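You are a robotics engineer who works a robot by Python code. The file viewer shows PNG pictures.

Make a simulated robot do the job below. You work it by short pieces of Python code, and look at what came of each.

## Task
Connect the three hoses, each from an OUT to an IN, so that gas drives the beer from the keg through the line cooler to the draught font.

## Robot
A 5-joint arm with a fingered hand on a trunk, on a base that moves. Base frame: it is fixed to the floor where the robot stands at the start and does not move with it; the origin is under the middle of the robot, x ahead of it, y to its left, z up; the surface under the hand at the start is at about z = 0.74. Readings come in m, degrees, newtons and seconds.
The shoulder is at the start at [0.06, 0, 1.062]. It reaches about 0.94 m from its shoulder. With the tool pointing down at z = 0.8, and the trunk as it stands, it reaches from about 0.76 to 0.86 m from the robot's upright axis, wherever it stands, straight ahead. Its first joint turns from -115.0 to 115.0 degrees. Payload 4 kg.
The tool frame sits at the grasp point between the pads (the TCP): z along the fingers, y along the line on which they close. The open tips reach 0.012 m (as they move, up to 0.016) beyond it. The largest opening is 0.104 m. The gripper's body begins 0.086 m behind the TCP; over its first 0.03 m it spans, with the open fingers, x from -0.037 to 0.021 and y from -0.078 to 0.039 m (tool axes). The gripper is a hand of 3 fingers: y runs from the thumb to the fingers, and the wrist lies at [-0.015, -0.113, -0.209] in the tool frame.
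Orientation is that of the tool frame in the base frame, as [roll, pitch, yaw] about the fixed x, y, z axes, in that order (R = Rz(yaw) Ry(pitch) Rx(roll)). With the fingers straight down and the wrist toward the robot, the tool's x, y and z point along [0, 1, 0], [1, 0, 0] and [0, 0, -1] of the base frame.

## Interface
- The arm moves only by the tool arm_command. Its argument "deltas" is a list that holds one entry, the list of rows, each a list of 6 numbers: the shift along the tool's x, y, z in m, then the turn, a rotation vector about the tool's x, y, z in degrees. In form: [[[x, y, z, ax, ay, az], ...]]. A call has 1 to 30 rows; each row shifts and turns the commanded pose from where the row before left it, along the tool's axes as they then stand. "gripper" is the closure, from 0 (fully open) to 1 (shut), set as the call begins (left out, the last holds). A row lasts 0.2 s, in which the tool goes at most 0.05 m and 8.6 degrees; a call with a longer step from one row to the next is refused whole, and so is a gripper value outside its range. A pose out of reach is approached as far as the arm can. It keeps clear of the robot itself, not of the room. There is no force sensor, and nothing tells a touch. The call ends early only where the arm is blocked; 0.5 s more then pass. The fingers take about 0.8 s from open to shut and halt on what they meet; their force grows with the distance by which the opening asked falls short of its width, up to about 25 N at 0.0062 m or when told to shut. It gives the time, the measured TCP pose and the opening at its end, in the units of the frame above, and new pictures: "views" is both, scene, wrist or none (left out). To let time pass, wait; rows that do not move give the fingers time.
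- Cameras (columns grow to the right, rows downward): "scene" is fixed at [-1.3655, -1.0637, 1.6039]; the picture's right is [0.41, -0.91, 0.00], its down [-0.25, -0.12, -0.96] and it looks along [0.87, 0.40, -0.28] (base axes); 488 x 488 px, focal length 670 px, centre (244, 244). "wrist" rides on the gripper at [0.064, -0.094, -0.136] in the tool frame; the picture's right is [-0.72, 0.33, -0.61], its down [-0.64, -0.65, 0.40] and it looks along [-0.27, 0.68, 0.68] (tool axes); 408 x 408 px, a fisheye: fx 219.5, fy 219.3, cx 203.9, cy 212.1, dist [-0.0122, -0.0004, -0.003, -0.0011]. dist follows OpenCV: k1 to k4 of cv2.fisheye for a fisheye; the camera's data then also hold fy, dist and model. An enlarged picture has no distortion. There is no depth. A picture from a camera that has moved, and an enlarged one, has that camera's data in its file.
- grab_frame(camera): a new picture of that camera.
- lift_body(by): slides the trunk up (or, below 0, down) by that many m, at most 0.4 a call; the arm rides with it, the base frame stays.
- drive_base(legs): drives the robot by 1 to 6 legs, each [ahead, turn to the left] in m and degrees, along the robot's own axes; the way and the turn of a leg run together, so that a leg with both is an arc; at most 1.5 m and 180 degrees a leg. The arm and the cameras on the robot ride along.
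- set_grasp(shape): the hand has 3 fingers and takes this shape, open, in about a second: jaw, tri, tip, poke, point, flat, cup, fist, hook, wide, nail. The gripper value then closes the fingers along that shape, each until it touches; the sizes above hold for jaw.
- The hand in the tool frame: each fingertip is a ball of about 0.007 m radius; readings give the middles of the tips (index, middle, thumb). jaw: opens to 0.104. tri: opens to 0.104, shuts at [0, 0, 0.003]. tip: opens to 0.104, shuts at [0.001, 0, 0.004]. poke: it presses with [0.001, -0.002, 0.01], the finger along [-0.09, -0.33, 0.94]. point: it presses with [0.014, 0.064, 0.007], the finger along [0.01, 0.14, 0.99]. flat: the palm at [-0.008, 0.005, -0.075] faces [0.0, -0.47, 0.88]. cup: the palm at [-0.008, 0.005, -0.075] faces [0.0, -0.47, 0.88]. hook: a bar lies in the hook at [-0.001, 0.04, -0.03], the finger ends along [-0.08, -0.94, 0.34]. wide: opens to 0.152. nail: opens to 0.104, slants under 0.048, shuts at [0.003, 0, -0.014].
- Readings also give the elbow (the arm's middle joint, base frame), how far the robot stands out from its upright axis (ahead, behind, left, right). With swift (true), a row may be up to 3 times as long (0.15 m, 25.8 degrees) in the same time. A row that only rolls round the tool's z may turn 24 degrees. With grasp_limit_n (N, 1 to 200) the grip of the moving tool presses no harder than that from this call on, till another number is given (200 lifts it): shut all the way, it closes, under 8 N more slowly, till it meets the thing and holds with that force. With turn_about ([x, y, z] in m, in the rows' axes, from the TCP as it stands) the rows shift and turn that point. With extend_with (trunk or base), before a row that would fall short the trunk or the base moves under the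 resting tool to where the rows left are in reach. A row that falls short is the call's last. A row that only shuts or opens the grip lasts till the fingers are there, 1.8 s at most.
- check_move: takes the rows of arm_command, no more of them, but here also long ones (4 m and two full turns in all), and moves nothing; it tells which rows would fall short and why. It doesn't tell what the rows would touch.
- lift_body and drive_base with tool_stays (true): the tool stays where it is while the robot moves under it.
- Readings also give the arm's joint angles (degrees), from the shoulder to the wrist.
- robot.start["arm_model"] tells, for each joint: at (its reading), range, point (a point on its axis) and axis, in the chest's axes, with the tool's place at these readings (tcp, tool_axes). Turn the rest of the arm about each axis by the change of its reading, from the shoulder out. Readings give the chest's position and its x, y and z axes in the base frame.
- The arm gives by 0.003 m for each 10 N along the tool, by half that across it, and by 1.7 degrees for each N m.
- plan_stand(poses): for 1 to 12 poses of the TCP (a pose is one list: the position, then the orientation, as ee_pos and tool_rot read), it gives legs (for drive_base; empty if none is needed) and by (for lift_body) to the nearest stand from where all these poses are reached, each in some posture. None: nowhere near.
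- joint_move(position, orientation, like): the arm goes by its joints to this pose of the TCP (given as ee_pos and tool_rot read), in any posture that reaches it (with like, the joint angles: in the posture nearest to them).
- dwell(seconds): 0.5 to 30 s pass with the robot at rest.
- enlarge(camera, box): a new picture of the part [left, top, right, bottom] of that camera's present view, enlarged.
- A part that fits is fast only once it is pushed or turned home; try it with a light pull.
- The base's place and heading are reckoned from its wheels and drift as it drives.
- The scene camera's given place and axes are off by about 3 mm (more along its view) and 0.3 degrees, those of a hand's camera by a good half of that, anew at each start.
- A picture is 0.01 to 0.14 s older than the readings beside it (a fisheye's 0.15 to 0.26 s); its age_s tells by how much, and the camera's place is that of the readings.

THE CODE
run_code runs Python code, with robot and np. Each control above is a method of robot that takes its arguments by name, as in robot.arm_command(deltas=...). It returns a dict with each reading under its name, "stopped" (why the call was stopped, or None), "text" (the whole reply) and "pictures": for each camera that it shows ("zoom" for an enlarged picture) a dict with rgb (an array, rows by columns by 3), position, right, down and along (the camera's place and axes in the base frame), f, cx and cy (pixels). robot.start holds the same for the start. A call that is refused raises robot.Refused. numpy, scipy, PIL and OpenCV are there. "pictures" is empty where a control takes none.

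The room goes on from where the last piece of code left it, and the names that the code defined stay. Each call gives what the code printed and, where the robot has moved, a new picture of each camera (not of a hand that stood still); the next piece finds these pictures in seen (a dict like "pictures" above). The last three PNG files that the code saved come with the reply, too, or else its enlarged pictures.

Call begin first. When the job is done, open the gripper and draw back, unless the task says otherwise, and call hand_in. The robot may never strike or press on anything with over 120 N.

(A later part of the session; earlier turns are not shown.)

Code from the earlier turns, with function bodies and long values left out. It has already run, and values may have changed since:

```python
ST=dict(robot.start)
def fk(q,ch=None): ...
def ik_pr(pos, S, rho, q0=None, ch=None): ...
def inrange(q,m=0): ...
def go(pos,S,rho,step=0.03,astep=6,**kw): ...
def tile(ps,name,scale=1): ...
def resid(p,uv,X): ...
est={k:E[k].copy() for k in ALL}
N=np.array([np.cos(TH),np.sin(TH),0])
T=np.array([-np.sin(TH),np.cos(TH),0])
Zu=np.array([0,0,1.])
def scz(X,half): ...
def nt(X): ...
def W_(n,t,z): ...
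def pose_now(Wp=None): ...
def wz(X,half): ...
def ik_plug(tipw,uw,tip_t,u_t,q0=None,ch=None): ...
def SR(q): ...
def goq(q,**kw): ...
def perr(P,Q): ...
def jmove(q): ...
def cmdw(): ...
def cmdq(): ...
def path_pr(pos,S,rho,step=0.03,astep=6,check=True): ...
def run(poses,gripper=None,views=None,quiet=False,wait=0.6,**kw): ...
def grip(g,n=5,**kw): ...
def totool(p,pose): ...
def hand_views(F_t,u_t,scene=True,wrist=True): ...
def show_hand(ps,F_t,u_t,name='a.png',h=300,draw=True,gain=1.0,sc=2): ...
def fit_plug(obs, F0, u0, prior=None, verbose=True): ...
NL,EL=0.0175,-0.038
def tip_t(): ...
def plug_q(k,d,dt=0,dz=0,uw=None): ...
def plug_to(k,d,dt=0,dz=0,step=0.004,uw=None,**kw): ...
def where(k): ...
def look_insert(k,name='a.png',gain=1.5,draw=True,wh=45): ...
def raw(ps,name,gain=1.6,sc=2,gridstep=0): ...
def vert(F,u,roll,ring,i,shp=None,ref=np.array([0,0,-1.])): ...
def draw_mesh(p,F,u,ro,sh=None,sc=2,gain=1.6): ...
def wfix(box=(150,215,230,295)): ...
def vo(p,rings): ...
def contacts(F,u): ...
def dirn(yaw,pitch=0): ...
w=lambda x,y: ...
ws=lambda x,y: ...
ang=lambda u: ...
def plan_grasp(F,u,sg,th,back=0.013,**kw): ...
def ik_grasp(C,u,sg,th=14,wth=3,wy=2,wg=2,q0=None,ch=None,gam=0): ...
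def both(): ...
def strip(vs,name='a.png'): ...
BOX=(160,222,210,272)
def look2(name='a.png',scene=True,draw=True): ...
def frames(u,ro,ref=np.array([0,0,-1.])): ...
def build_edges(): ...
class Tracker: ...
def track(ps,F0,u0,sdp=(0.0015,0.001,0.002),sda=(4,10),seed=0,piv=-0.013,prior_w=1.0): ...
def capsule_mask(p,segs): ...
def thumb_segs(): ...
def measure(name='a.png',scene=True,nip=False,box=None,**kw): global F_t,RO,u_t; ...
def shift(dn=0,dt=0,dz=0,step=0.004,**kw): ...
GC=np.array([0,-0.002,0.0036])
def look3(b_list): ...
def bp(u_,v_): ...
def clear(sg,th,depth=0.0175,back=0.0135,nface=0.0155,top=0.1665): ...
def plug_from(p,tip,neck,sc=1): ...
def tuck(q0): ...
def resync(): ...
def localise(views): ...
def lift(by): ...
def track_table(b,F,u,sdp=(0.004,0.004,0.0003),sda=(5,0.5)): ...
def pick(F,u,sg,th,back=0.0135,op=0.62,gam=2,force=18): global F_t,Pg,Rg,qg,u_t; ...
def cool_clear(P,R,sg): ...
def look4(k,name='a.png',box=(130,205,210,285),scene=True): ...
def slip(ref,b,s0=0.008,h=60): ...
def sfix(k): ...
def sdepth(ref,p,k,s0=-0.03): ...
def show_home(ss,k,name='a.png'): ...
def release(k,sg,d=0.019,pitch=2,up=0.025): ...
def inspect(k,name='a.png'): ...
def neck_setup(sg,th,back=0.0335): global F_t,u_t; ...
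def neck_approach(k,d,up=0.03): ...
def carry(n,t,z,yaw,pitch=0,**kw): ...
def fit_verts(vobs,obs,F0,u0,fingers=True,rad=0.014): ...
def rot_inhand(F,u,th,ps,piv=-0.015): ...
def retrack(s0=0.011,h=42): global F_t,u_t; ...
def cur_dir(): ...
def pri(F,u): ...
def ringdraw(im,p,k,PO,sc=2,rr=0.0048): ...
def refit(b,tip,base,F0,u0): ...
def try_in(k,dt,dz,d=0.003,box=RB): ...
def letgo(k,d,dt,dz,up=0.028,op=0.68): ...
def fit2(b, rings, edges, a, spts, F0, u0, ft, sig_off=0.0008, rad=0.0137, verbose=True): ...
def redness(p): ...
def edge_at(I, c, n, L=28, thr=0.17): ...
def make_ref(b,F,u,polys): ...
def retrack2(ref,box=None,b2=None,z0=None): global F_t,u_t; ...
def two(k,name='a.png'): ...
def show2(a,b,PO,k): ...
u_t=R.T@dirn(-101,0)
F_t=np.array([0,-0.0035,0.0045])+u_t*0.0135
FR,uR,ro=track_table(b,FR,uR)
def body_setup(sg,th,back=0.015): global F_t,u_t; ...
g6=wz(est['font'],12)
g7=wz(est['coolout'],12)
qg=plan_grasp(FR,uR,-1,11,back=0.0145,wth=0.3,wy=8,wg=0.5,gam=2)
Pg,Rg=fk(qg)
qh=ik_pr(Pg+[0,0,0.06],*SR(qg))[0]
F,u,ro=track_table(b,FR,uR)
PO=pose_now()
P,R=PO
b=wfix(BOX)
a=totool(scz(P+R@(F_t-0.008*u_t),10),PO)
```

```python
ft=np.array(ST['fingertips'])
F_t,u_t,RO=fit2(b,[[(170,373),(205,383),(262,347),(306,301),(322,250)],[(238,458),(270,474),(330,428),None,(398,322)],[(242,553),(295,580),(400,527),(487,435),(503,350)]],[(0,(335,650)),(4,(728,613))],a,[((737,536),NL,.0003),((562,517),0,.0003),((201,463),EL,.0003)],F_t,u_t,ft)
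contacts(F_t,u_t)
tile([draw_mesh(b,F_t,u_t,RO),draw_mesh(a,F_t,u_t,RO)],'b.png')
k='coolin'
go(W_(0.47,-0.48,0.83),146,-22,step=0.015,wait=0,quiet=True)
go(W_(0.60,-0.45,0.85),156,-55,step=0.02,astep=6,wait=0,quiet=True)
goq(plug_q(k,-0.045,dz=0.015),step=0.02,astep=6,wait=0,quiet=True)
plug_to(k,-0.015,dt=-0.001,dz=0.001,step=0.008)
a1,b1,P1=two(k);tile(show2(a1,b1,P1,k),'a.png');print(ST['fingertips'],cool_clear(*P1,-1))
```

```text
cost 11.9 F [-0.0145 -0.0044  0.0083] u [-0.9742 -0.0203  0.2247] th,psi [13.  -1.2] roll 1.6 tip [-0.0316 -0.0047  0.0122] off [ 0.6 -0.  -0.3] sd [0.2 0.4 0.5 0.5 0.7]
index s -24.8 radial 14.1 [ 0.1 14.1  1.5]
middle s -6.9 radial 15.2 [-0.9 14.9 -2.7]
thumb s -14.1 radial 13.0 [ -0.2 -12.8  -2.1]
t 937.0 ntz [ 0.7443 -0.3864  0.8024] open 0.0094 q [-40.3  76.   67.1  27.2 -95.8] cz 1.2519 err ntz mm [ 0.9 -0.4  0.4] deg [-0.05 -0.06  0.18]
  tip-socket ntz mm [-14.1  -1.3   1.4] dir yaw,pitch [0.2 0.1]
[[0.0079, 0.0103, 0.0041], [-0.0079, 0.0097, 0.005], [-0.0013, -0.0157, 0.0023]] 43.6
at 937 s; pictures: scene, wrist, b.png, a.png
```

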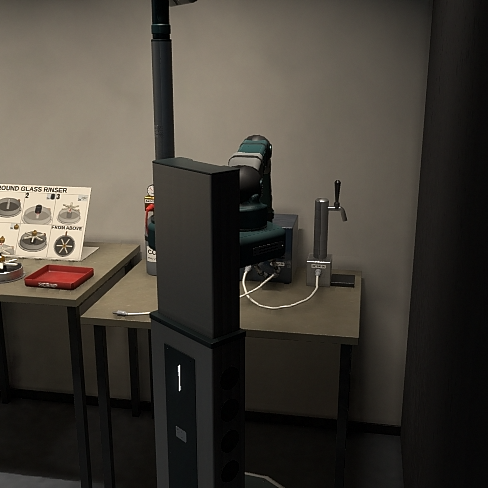

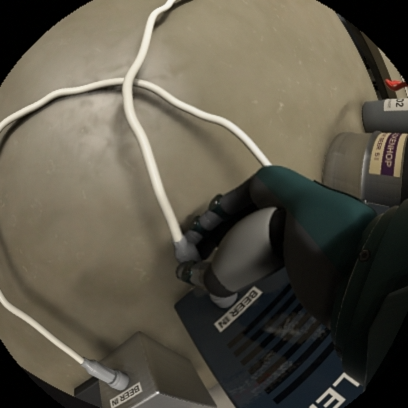

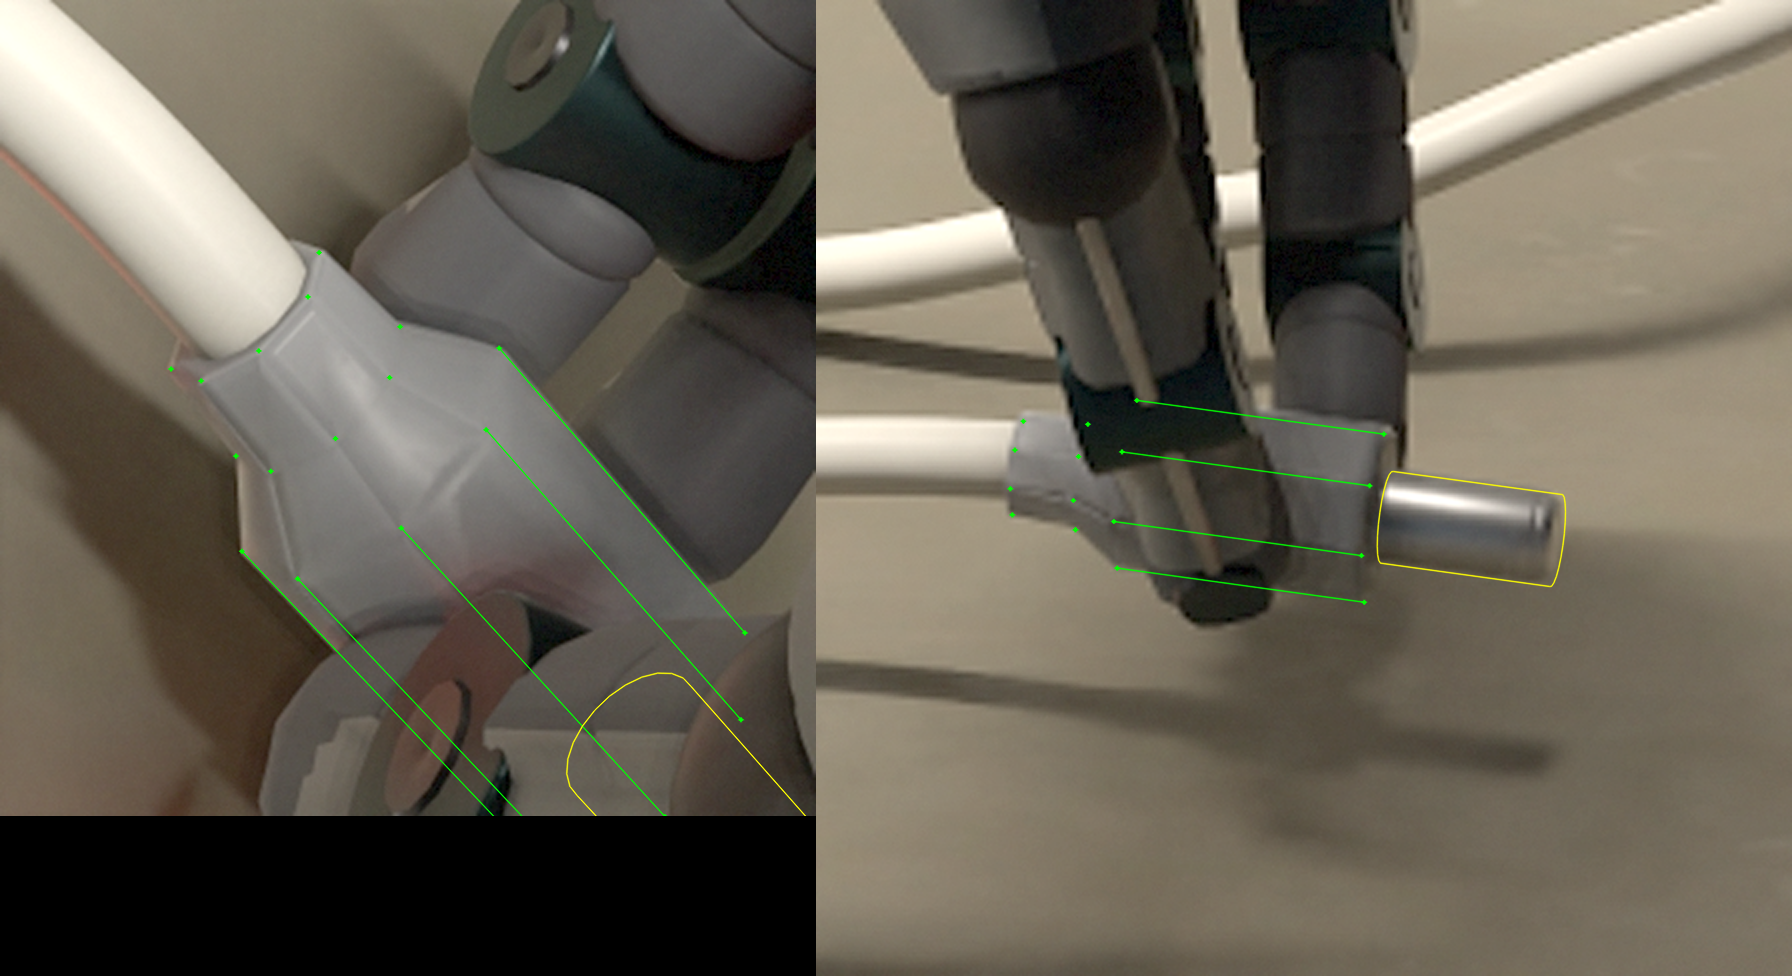

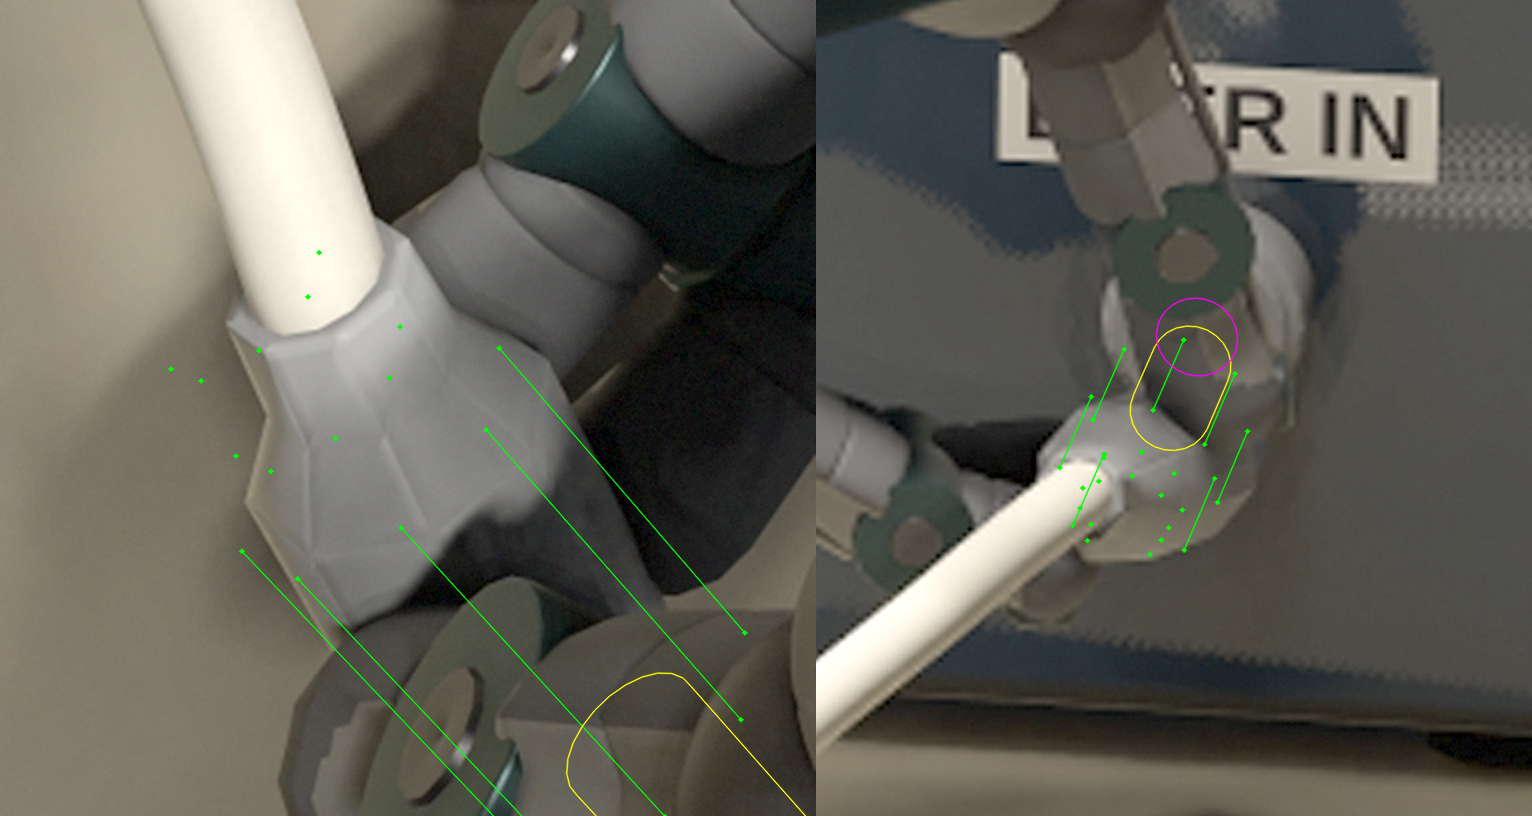

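```python
PO=pose_now();b=wfix(BOX);a=totool(scz(est[k]-N*0.04,5),PO)
raw([b,a],'a.png',sc=2,gain=1.9);print(ST['fingertips'],ST['t'])
```

```text
[[0.0079, 0.0103, 0.0041], [-0.0079, 0.0097, 0.005], [-0.0013, -0.0157, 0.0023]] 937.0
at 937 s; pictures: a.png
```

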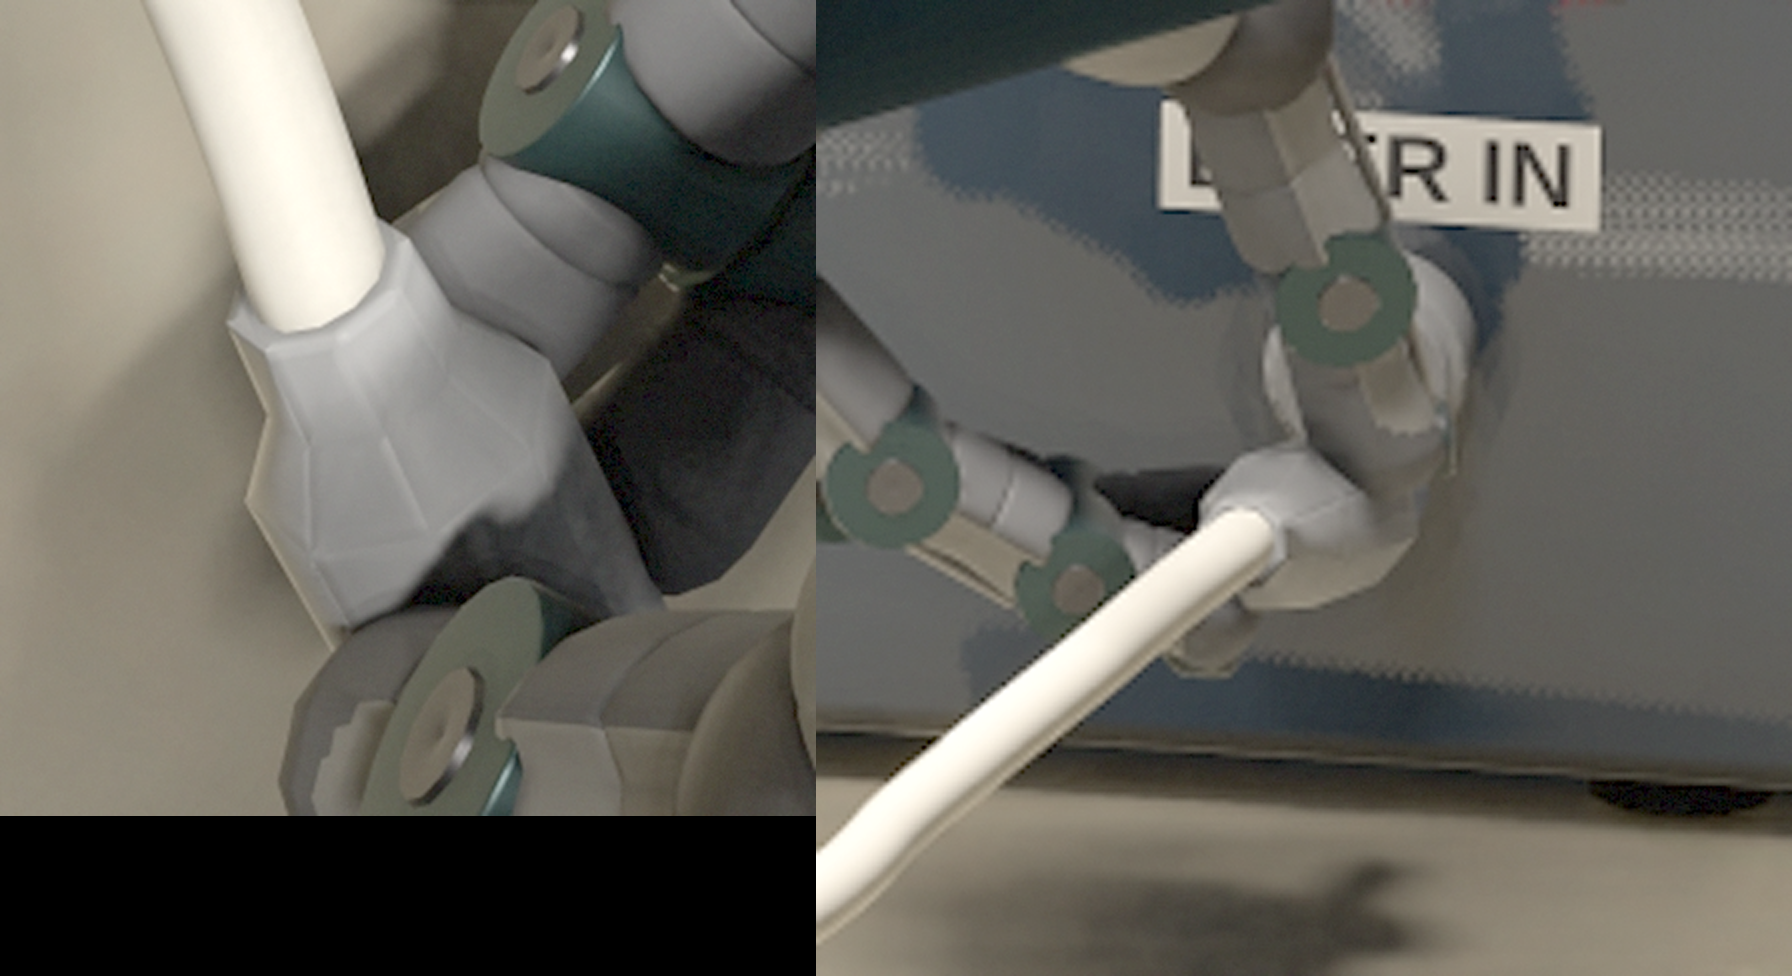

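```python
ft=np.array(ST['fingertips'])
F0_,u0_=rot_inhand(F_t,u_t,np.radians(15),np.radians(3));print(u0_)
F1,u1,ro1=fit2(b,[[(228,322),(268,348),(333,335),(388,285),(410,240)],[(266,413),(308,443),(383,428),(445,370),(460,312)],[(247,500),(310,548),(428,528),(530,440),(548,360)]],[(0,(333,645)),(1,(350,625)),(4,(667,607))],a,[((429,542),EL,.0005),((464,523),-0.0263,.0006)],F0_,u0_,ft,sig_off=0.001)
contacts(F1,u1)
P,R=PO
print('tip',nt(P+R@(F1+NL*u1)-est[k])*1000,'dir',np.degrees(nt(R@u1)))
tile([draw_mesh(b,F1,u1,ro1),ringdraw(draw_mesh(a,F1,u1,ro1),a,k,PO)],'a.png')
for d in (-0.015,0.02):
    q,e=ik_plug(est[k]+N*d,N,F1+NL*u1,u1,cmdq());P_,R_=fk(q);print(q,e,cool_clear(P_,R_,-1),nt(P_),nt(P_+R_@[0.064,-0.094,-0.136]))
```

```text
[-0.8805 -0.0691  0.4689]
cost 9.8 F [-0.0121 -0.0042  0.013 ] u [-0.8802 -0.0517  0.4718] th,psi [28.2 -3. ] roll 5.2 tip [-0.0275 -0.0051  0.0212] off [ 0.1  0.6 -0.3] sd [0.4 0.4 0.5 0.6 0.9]
index s -22.6 radial 13.4 [ 0.2 13.3  1.8]
middle s -8.2 radial 14.4 [-3.  13.4 -4.1]
thumb s -14.0 radial 13.0 [ -1.5 -12.3  -4.1]
tip [-16.0016  -7.4726  -6.0588] dir [ 55.3072 -10.4096 -10.7501]
[ -40.622    71.862    80.8644    7.0029 -106.5719] 3.0920262023386054e-11 51.1 [ 0.7418 -0.385   0.8017] [ 0.6262 -0.4038  0.9348]
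[ -40.4339   75.7572   70.7862   13.1902 -106.7725] 1.2339203291286723e-12 16.1 [ 0.7768 -0.385   0.8017] [ 0.6612 -0.4037  0.9348]
at 937 s; pictures: a.png
```

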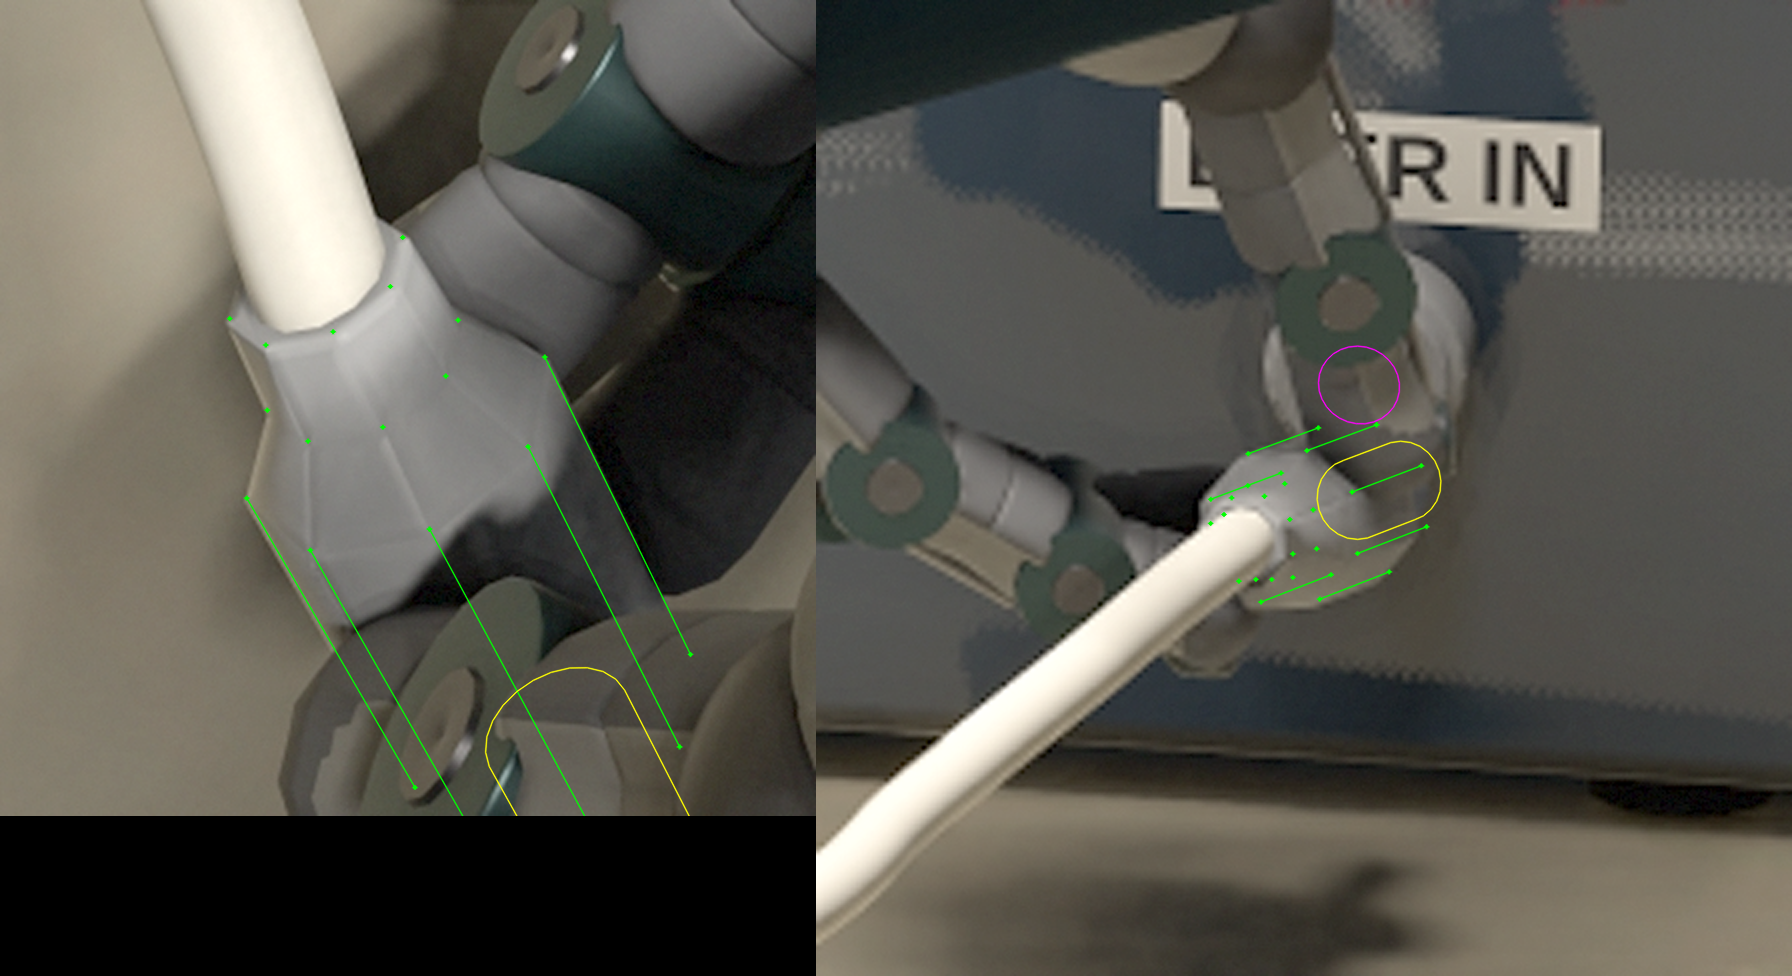

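```python
F_t,u_t,RO=F1,u1,ro1
def plug_fast(k,d,dt=0,dz=0,step=0.005,astep=5,uw=None,**kw):
    P,R=cmdw();t0=P+R@tip_t();u0=R@u_t;t1=est[k]+N*d+T*dt+Zu*dz;u1=N if uw is None else uw
    n=int(np.ceil(max(np.linalg.norm(t1-t0)/step,np.degrees(np.arccos(min(1,u0@u1)))/astep,1)));q=cmdq();poses=[]
    for i in range(1,n+1):
        s=i/n;uu=u0+(u1-u0)*s;q,e=ik_plug(t0+(t1-t0)*s,uu/np.linalg.norm(uu),tip_t(),u_t,q);assert e<0.05 and inrange(q,0.5),(q,e);poses.append(fk(q))
    r=run(poses,**kw);where(k);return r
plug_fast(k,-0.005,dt=-0.0005,dz=0.001,astep=4)
PO=pose_now();b=wfix(BOX);a=totool(scz(est[k]-N*0.04,5),PO)
tile([draw_mesh(b,F_t,u_t,RO,gain=1.9),ringdraw(draw_mesh(a,F_t,u_t,RO,gain=1.9),a,k,PO)],'a.png');print(ST['fingertips'])
```

```text
t 939.1 ntz [ 0.7523 -0.3856  0.8027] open 0.0095 q [ -40.5   72.6   78.5    8.5 -106.8] cz 1.2519 err ntz mm [-0.7  0.   0.3] deg [-0.01 -0.17  0.16]
  tip-socket ntz mm [-5.7 -0.4  1.4] dir yaw,pitch [0.2 0.2]
[[0.0079, 0.0103, 0.0041], [-0.0101, 0.009, 0.004], [-0.0007, -0.0155, 0.003]]
at 939 s; pictures: scene, wrist, a.png
```

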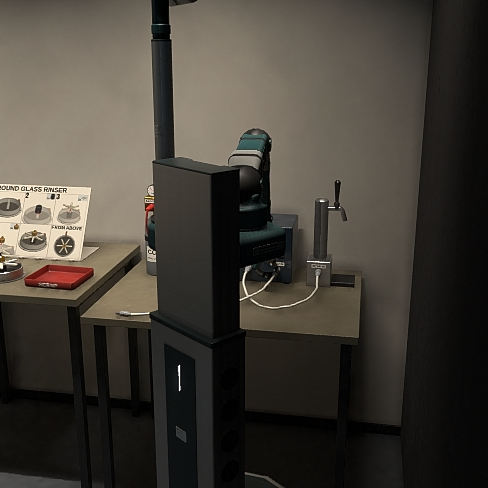

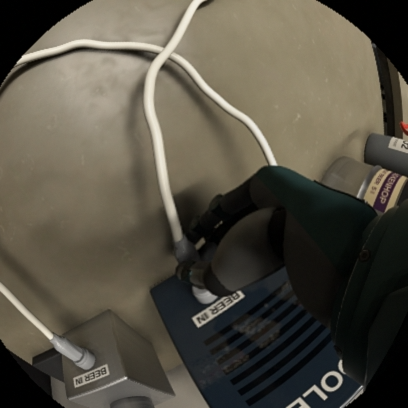

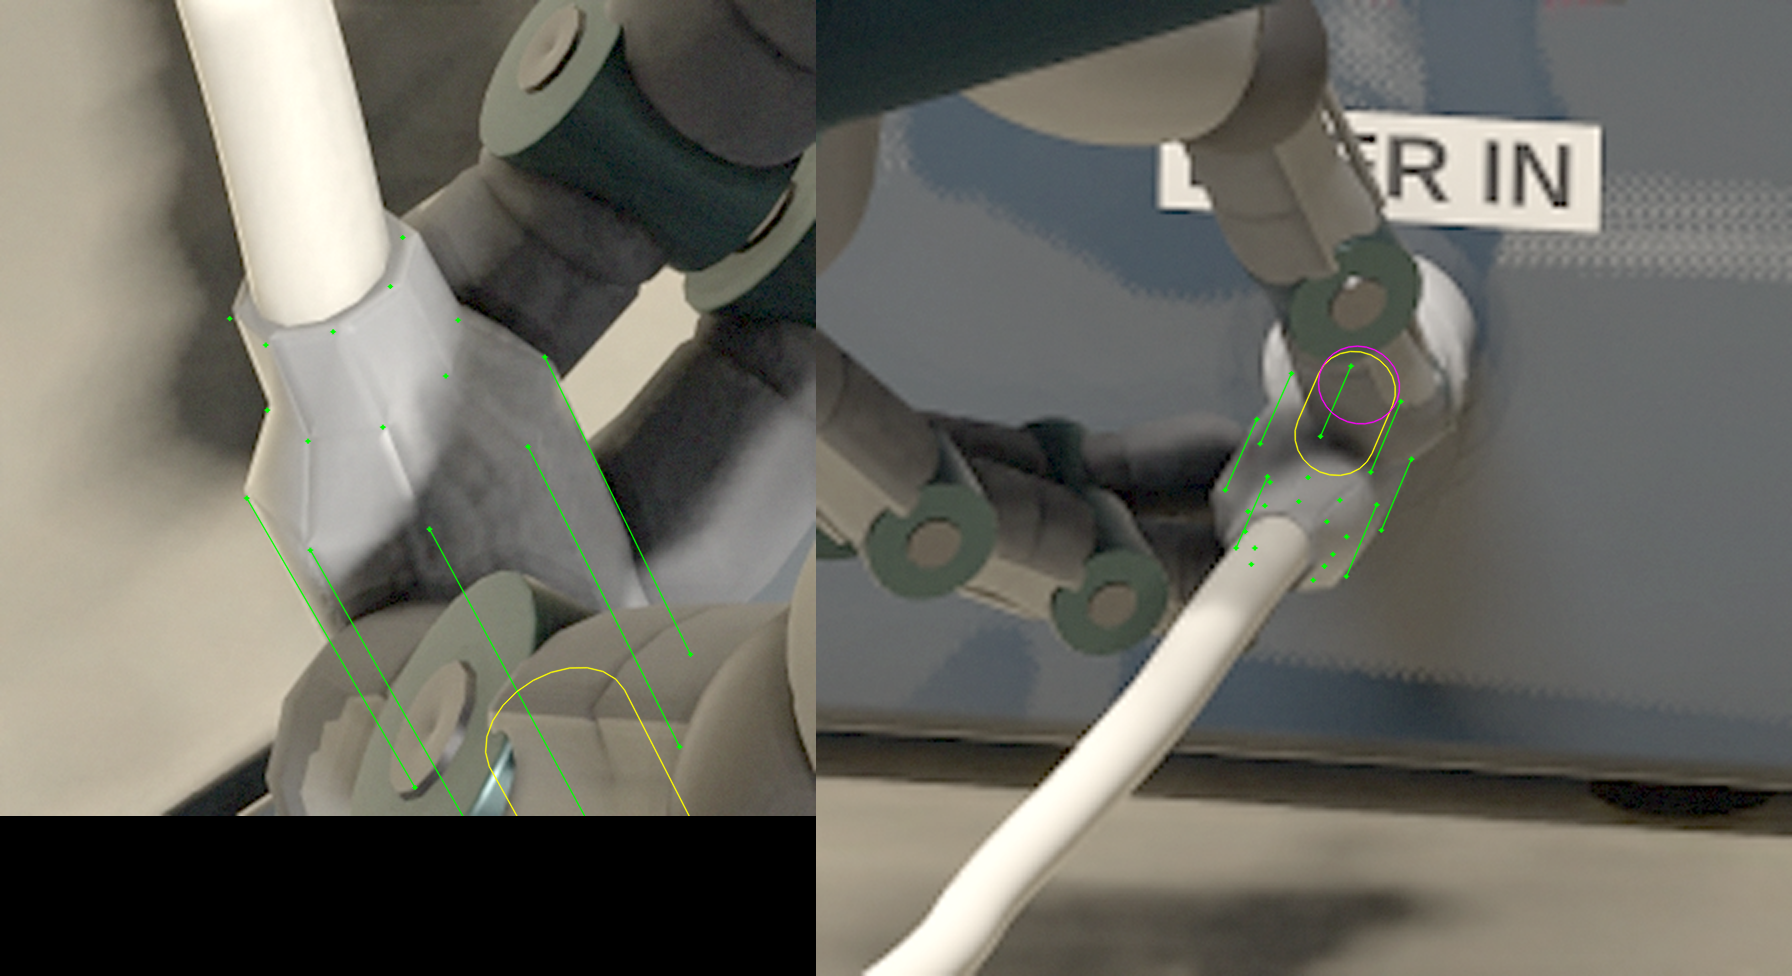

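```python
ft=np.array(ST['fingertips'])
F1,u1,ro1=fit2(b,[[(233,313),(272,340),(337,326),(393,279),(415,230)],[(268,405),(309,435),(386,425),None,(465,308)],[(245,490),(306,540),None,None,(548,358)]],[(0,(327,638)),(4,(648,605))],a,[((461,543),EL,.0005),((480,520),-0.0263,.0005)],F_t,u_t,ft,sig_off=0.001)
P,R=PO;contacts(F1,u1)
print('tip',nt(P+R@(F1+NL*u1)-est[k])*1000,'dir',np.degrees(nt(R@u1)))
for s_,xy in ((EL,(461,543)),(-0.0263,(480,520))): print('scene minus model mm',np.round(nt(R@-resid(a,w(*xy),F1+s_*u1))*1000,1))
tile([draw_mesh(b,F1,u1,ro1,gain=1.9),ringdraw(draw_mesh(a,F1,u1,ro1,gain=1.9),a,k,PO)],'a.png')
```

```text
cost 14.1 F [-0.0115 -0.0036  0.0146] u [-0.8572 -0.0544  0.5121] th,psi [30.8 -3.1] roll 5.3 tip [-0.0265 -0.0045  0.0236] off [-0.1  0.7 -0.4] sd [0.4 0.5 0.6 0.7 0.9]
index s -22.7 radial 12.7 [-0.1 12.6  1.1]
middle s -7.3 radial 14.8 [-4.9 12.2 -6.9]
thumb s -14.5 radial 13.5 [ -1.7 -12.7  -4.2]
tip [-5.5345 -1.6108 -0.9572] dir [57.2442 -1.6736 -1.7618]
scene minus model mm [-0.1  1.   0.2]
scene minus model mm [-0.3  0.8 -0.5]
at 939 s; pictures: a.png
```

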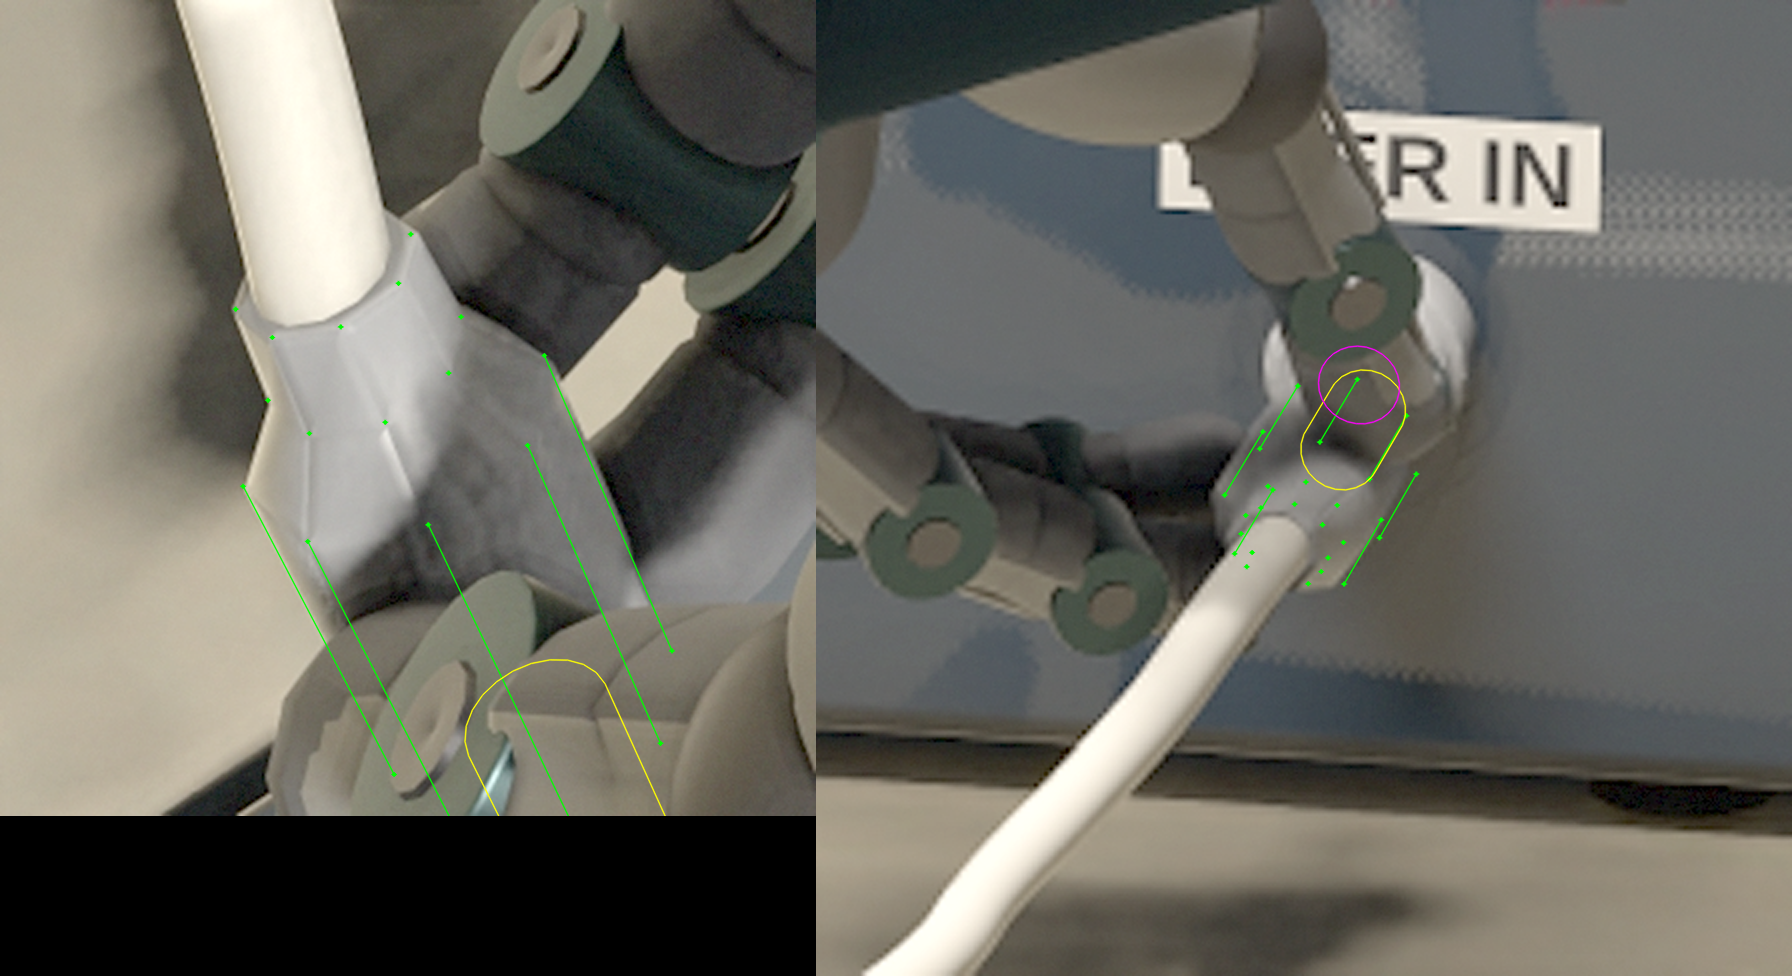

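```python
F_t,u_t,RO=F1,u1,ro1
def plug_path(k,pts,uw=None,**kw):
    q=cmdq();poses=[]
    for d,dt,dz in pts:
        q,e=ik_plug(est[k]+N*d+T*dt+Zu*dz,N if uw is None else uw,tip_t(),u_t,q);assert e<0.05 and inrange(q,0.5),(q,e);poses.append(fk(q))
    r=run(poses,**kw);where(k);return r
plug_path(k,[(-0.004,-0.0004,0.0005),(-0.002,-0.0004,0.0005),(0.001,-0.0004,0.0005),(0.004,-0.0004,0.0005),(0.006,-0.0004,0.0005)],uw=dirn(-1,-1))
PO=pose_now();b=wfix(BOX);a=totool(scz(est[k]-N*0.04,5),PO)
tile([draw_mesh(b,F_t,u_t,RO,gain=1.9),ringdraw(draw_mesh(a,F_t,u_t,RO,gain=1.9),a,k,PO)],'a.png');print(ST['fingertips'])
```

```text
t 941.0 ntz [ 0.759  -0.3842  0.8031] open 0.0107 q [ -40.6   73.2   77.1    8.7 -107.4] cz 1.2522 err ntz mm [-4.2  0.4 -0.3] deg [ 0.08  0.06 -0.1 ]
  tip-socket ntz mm [ 1.8 -0.1  0.2] dir yaw,pitch [-1.1 -1.1]
[[0.0093, 0.0109, 0.0046], [-0.0097, 0.0085, 0.0029], [0.0012, -0.0152, 0.002]]
at 941 s; pictures: scene, wrist, a.png
```

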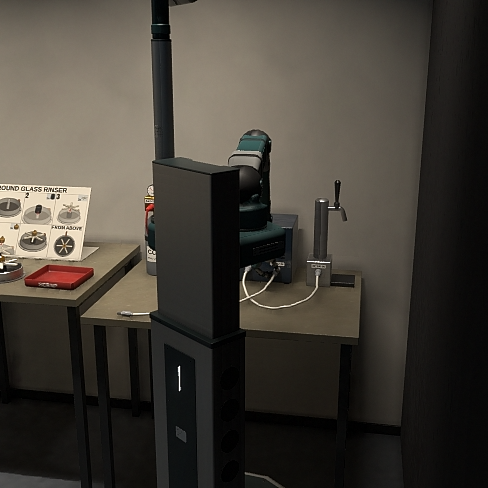

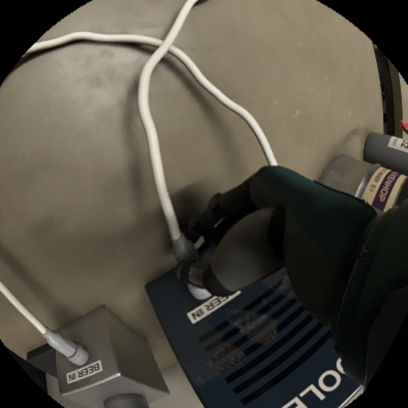

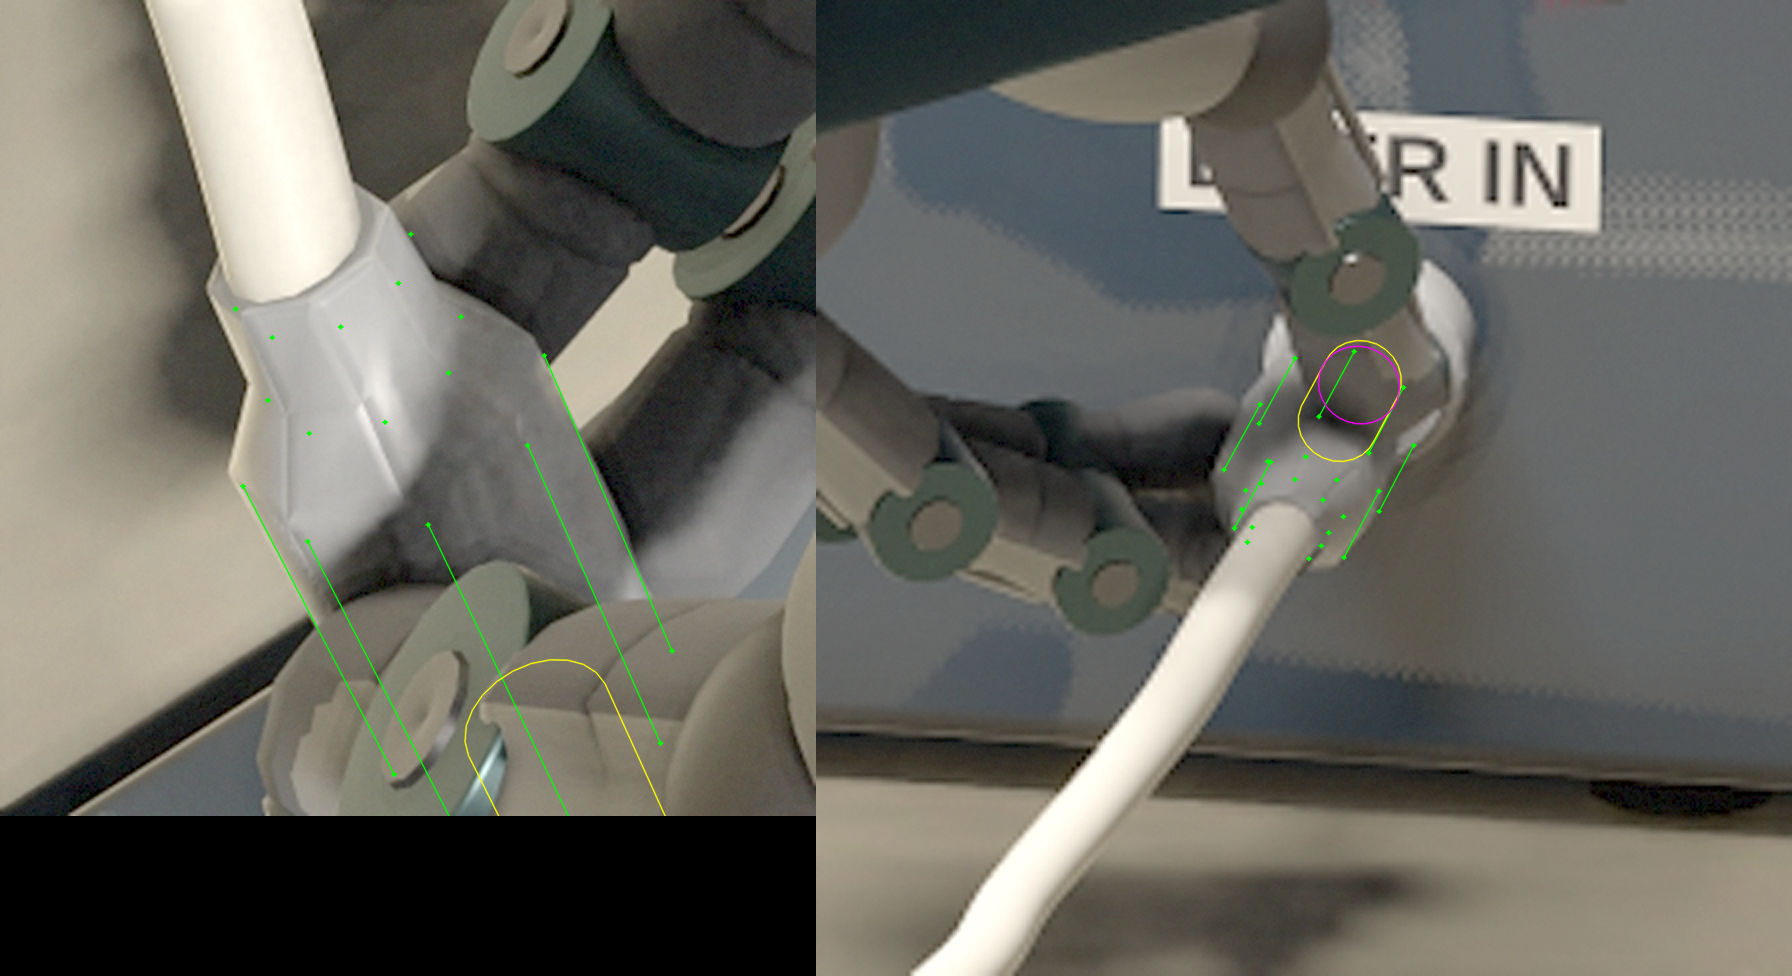

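```python
plug_path(k,[(0.001,-0.0004,0.0005),(-0.002,-0.0012,-0.0006)],uw=dirn(-1,-1))
PO=pose_now();b=wfix(BOX);a=totool(scz(est[k]-N*0.04,5),PO)
tile([draw_mesh(b,F_t,u_t,RO,gain=1.9),ringdraw(draw_mesh(a,F_t,u_t,RO,gain=1.9),a,k,PO)],'a.png');print(ST['fingertips'])
raw([b,a],'b.png',sc=2,gain=1.9)
```

```text
t 942.4 ntz [ 0.7554 -0.3849  0.8025] open 0.0097 q [ -40.6   72.8   78.4    7.6 -107.5] cz 1.253 err ntz mm [0.1 0.9 0.4] deg [ 0.01 -0.02 -0.04]
  tip-socket ntz mm [-1.9 -0.4 -0.2] dir yaw,pitch [-1. -1.]
[[0.0093, 0.0109, 0.0046], [-0.0078, 0.0105, 0.0046], [-0.0014, -0.0153, 0.0038]]
at 942 s; pictures: scene, wrist, a.png, b.png
```

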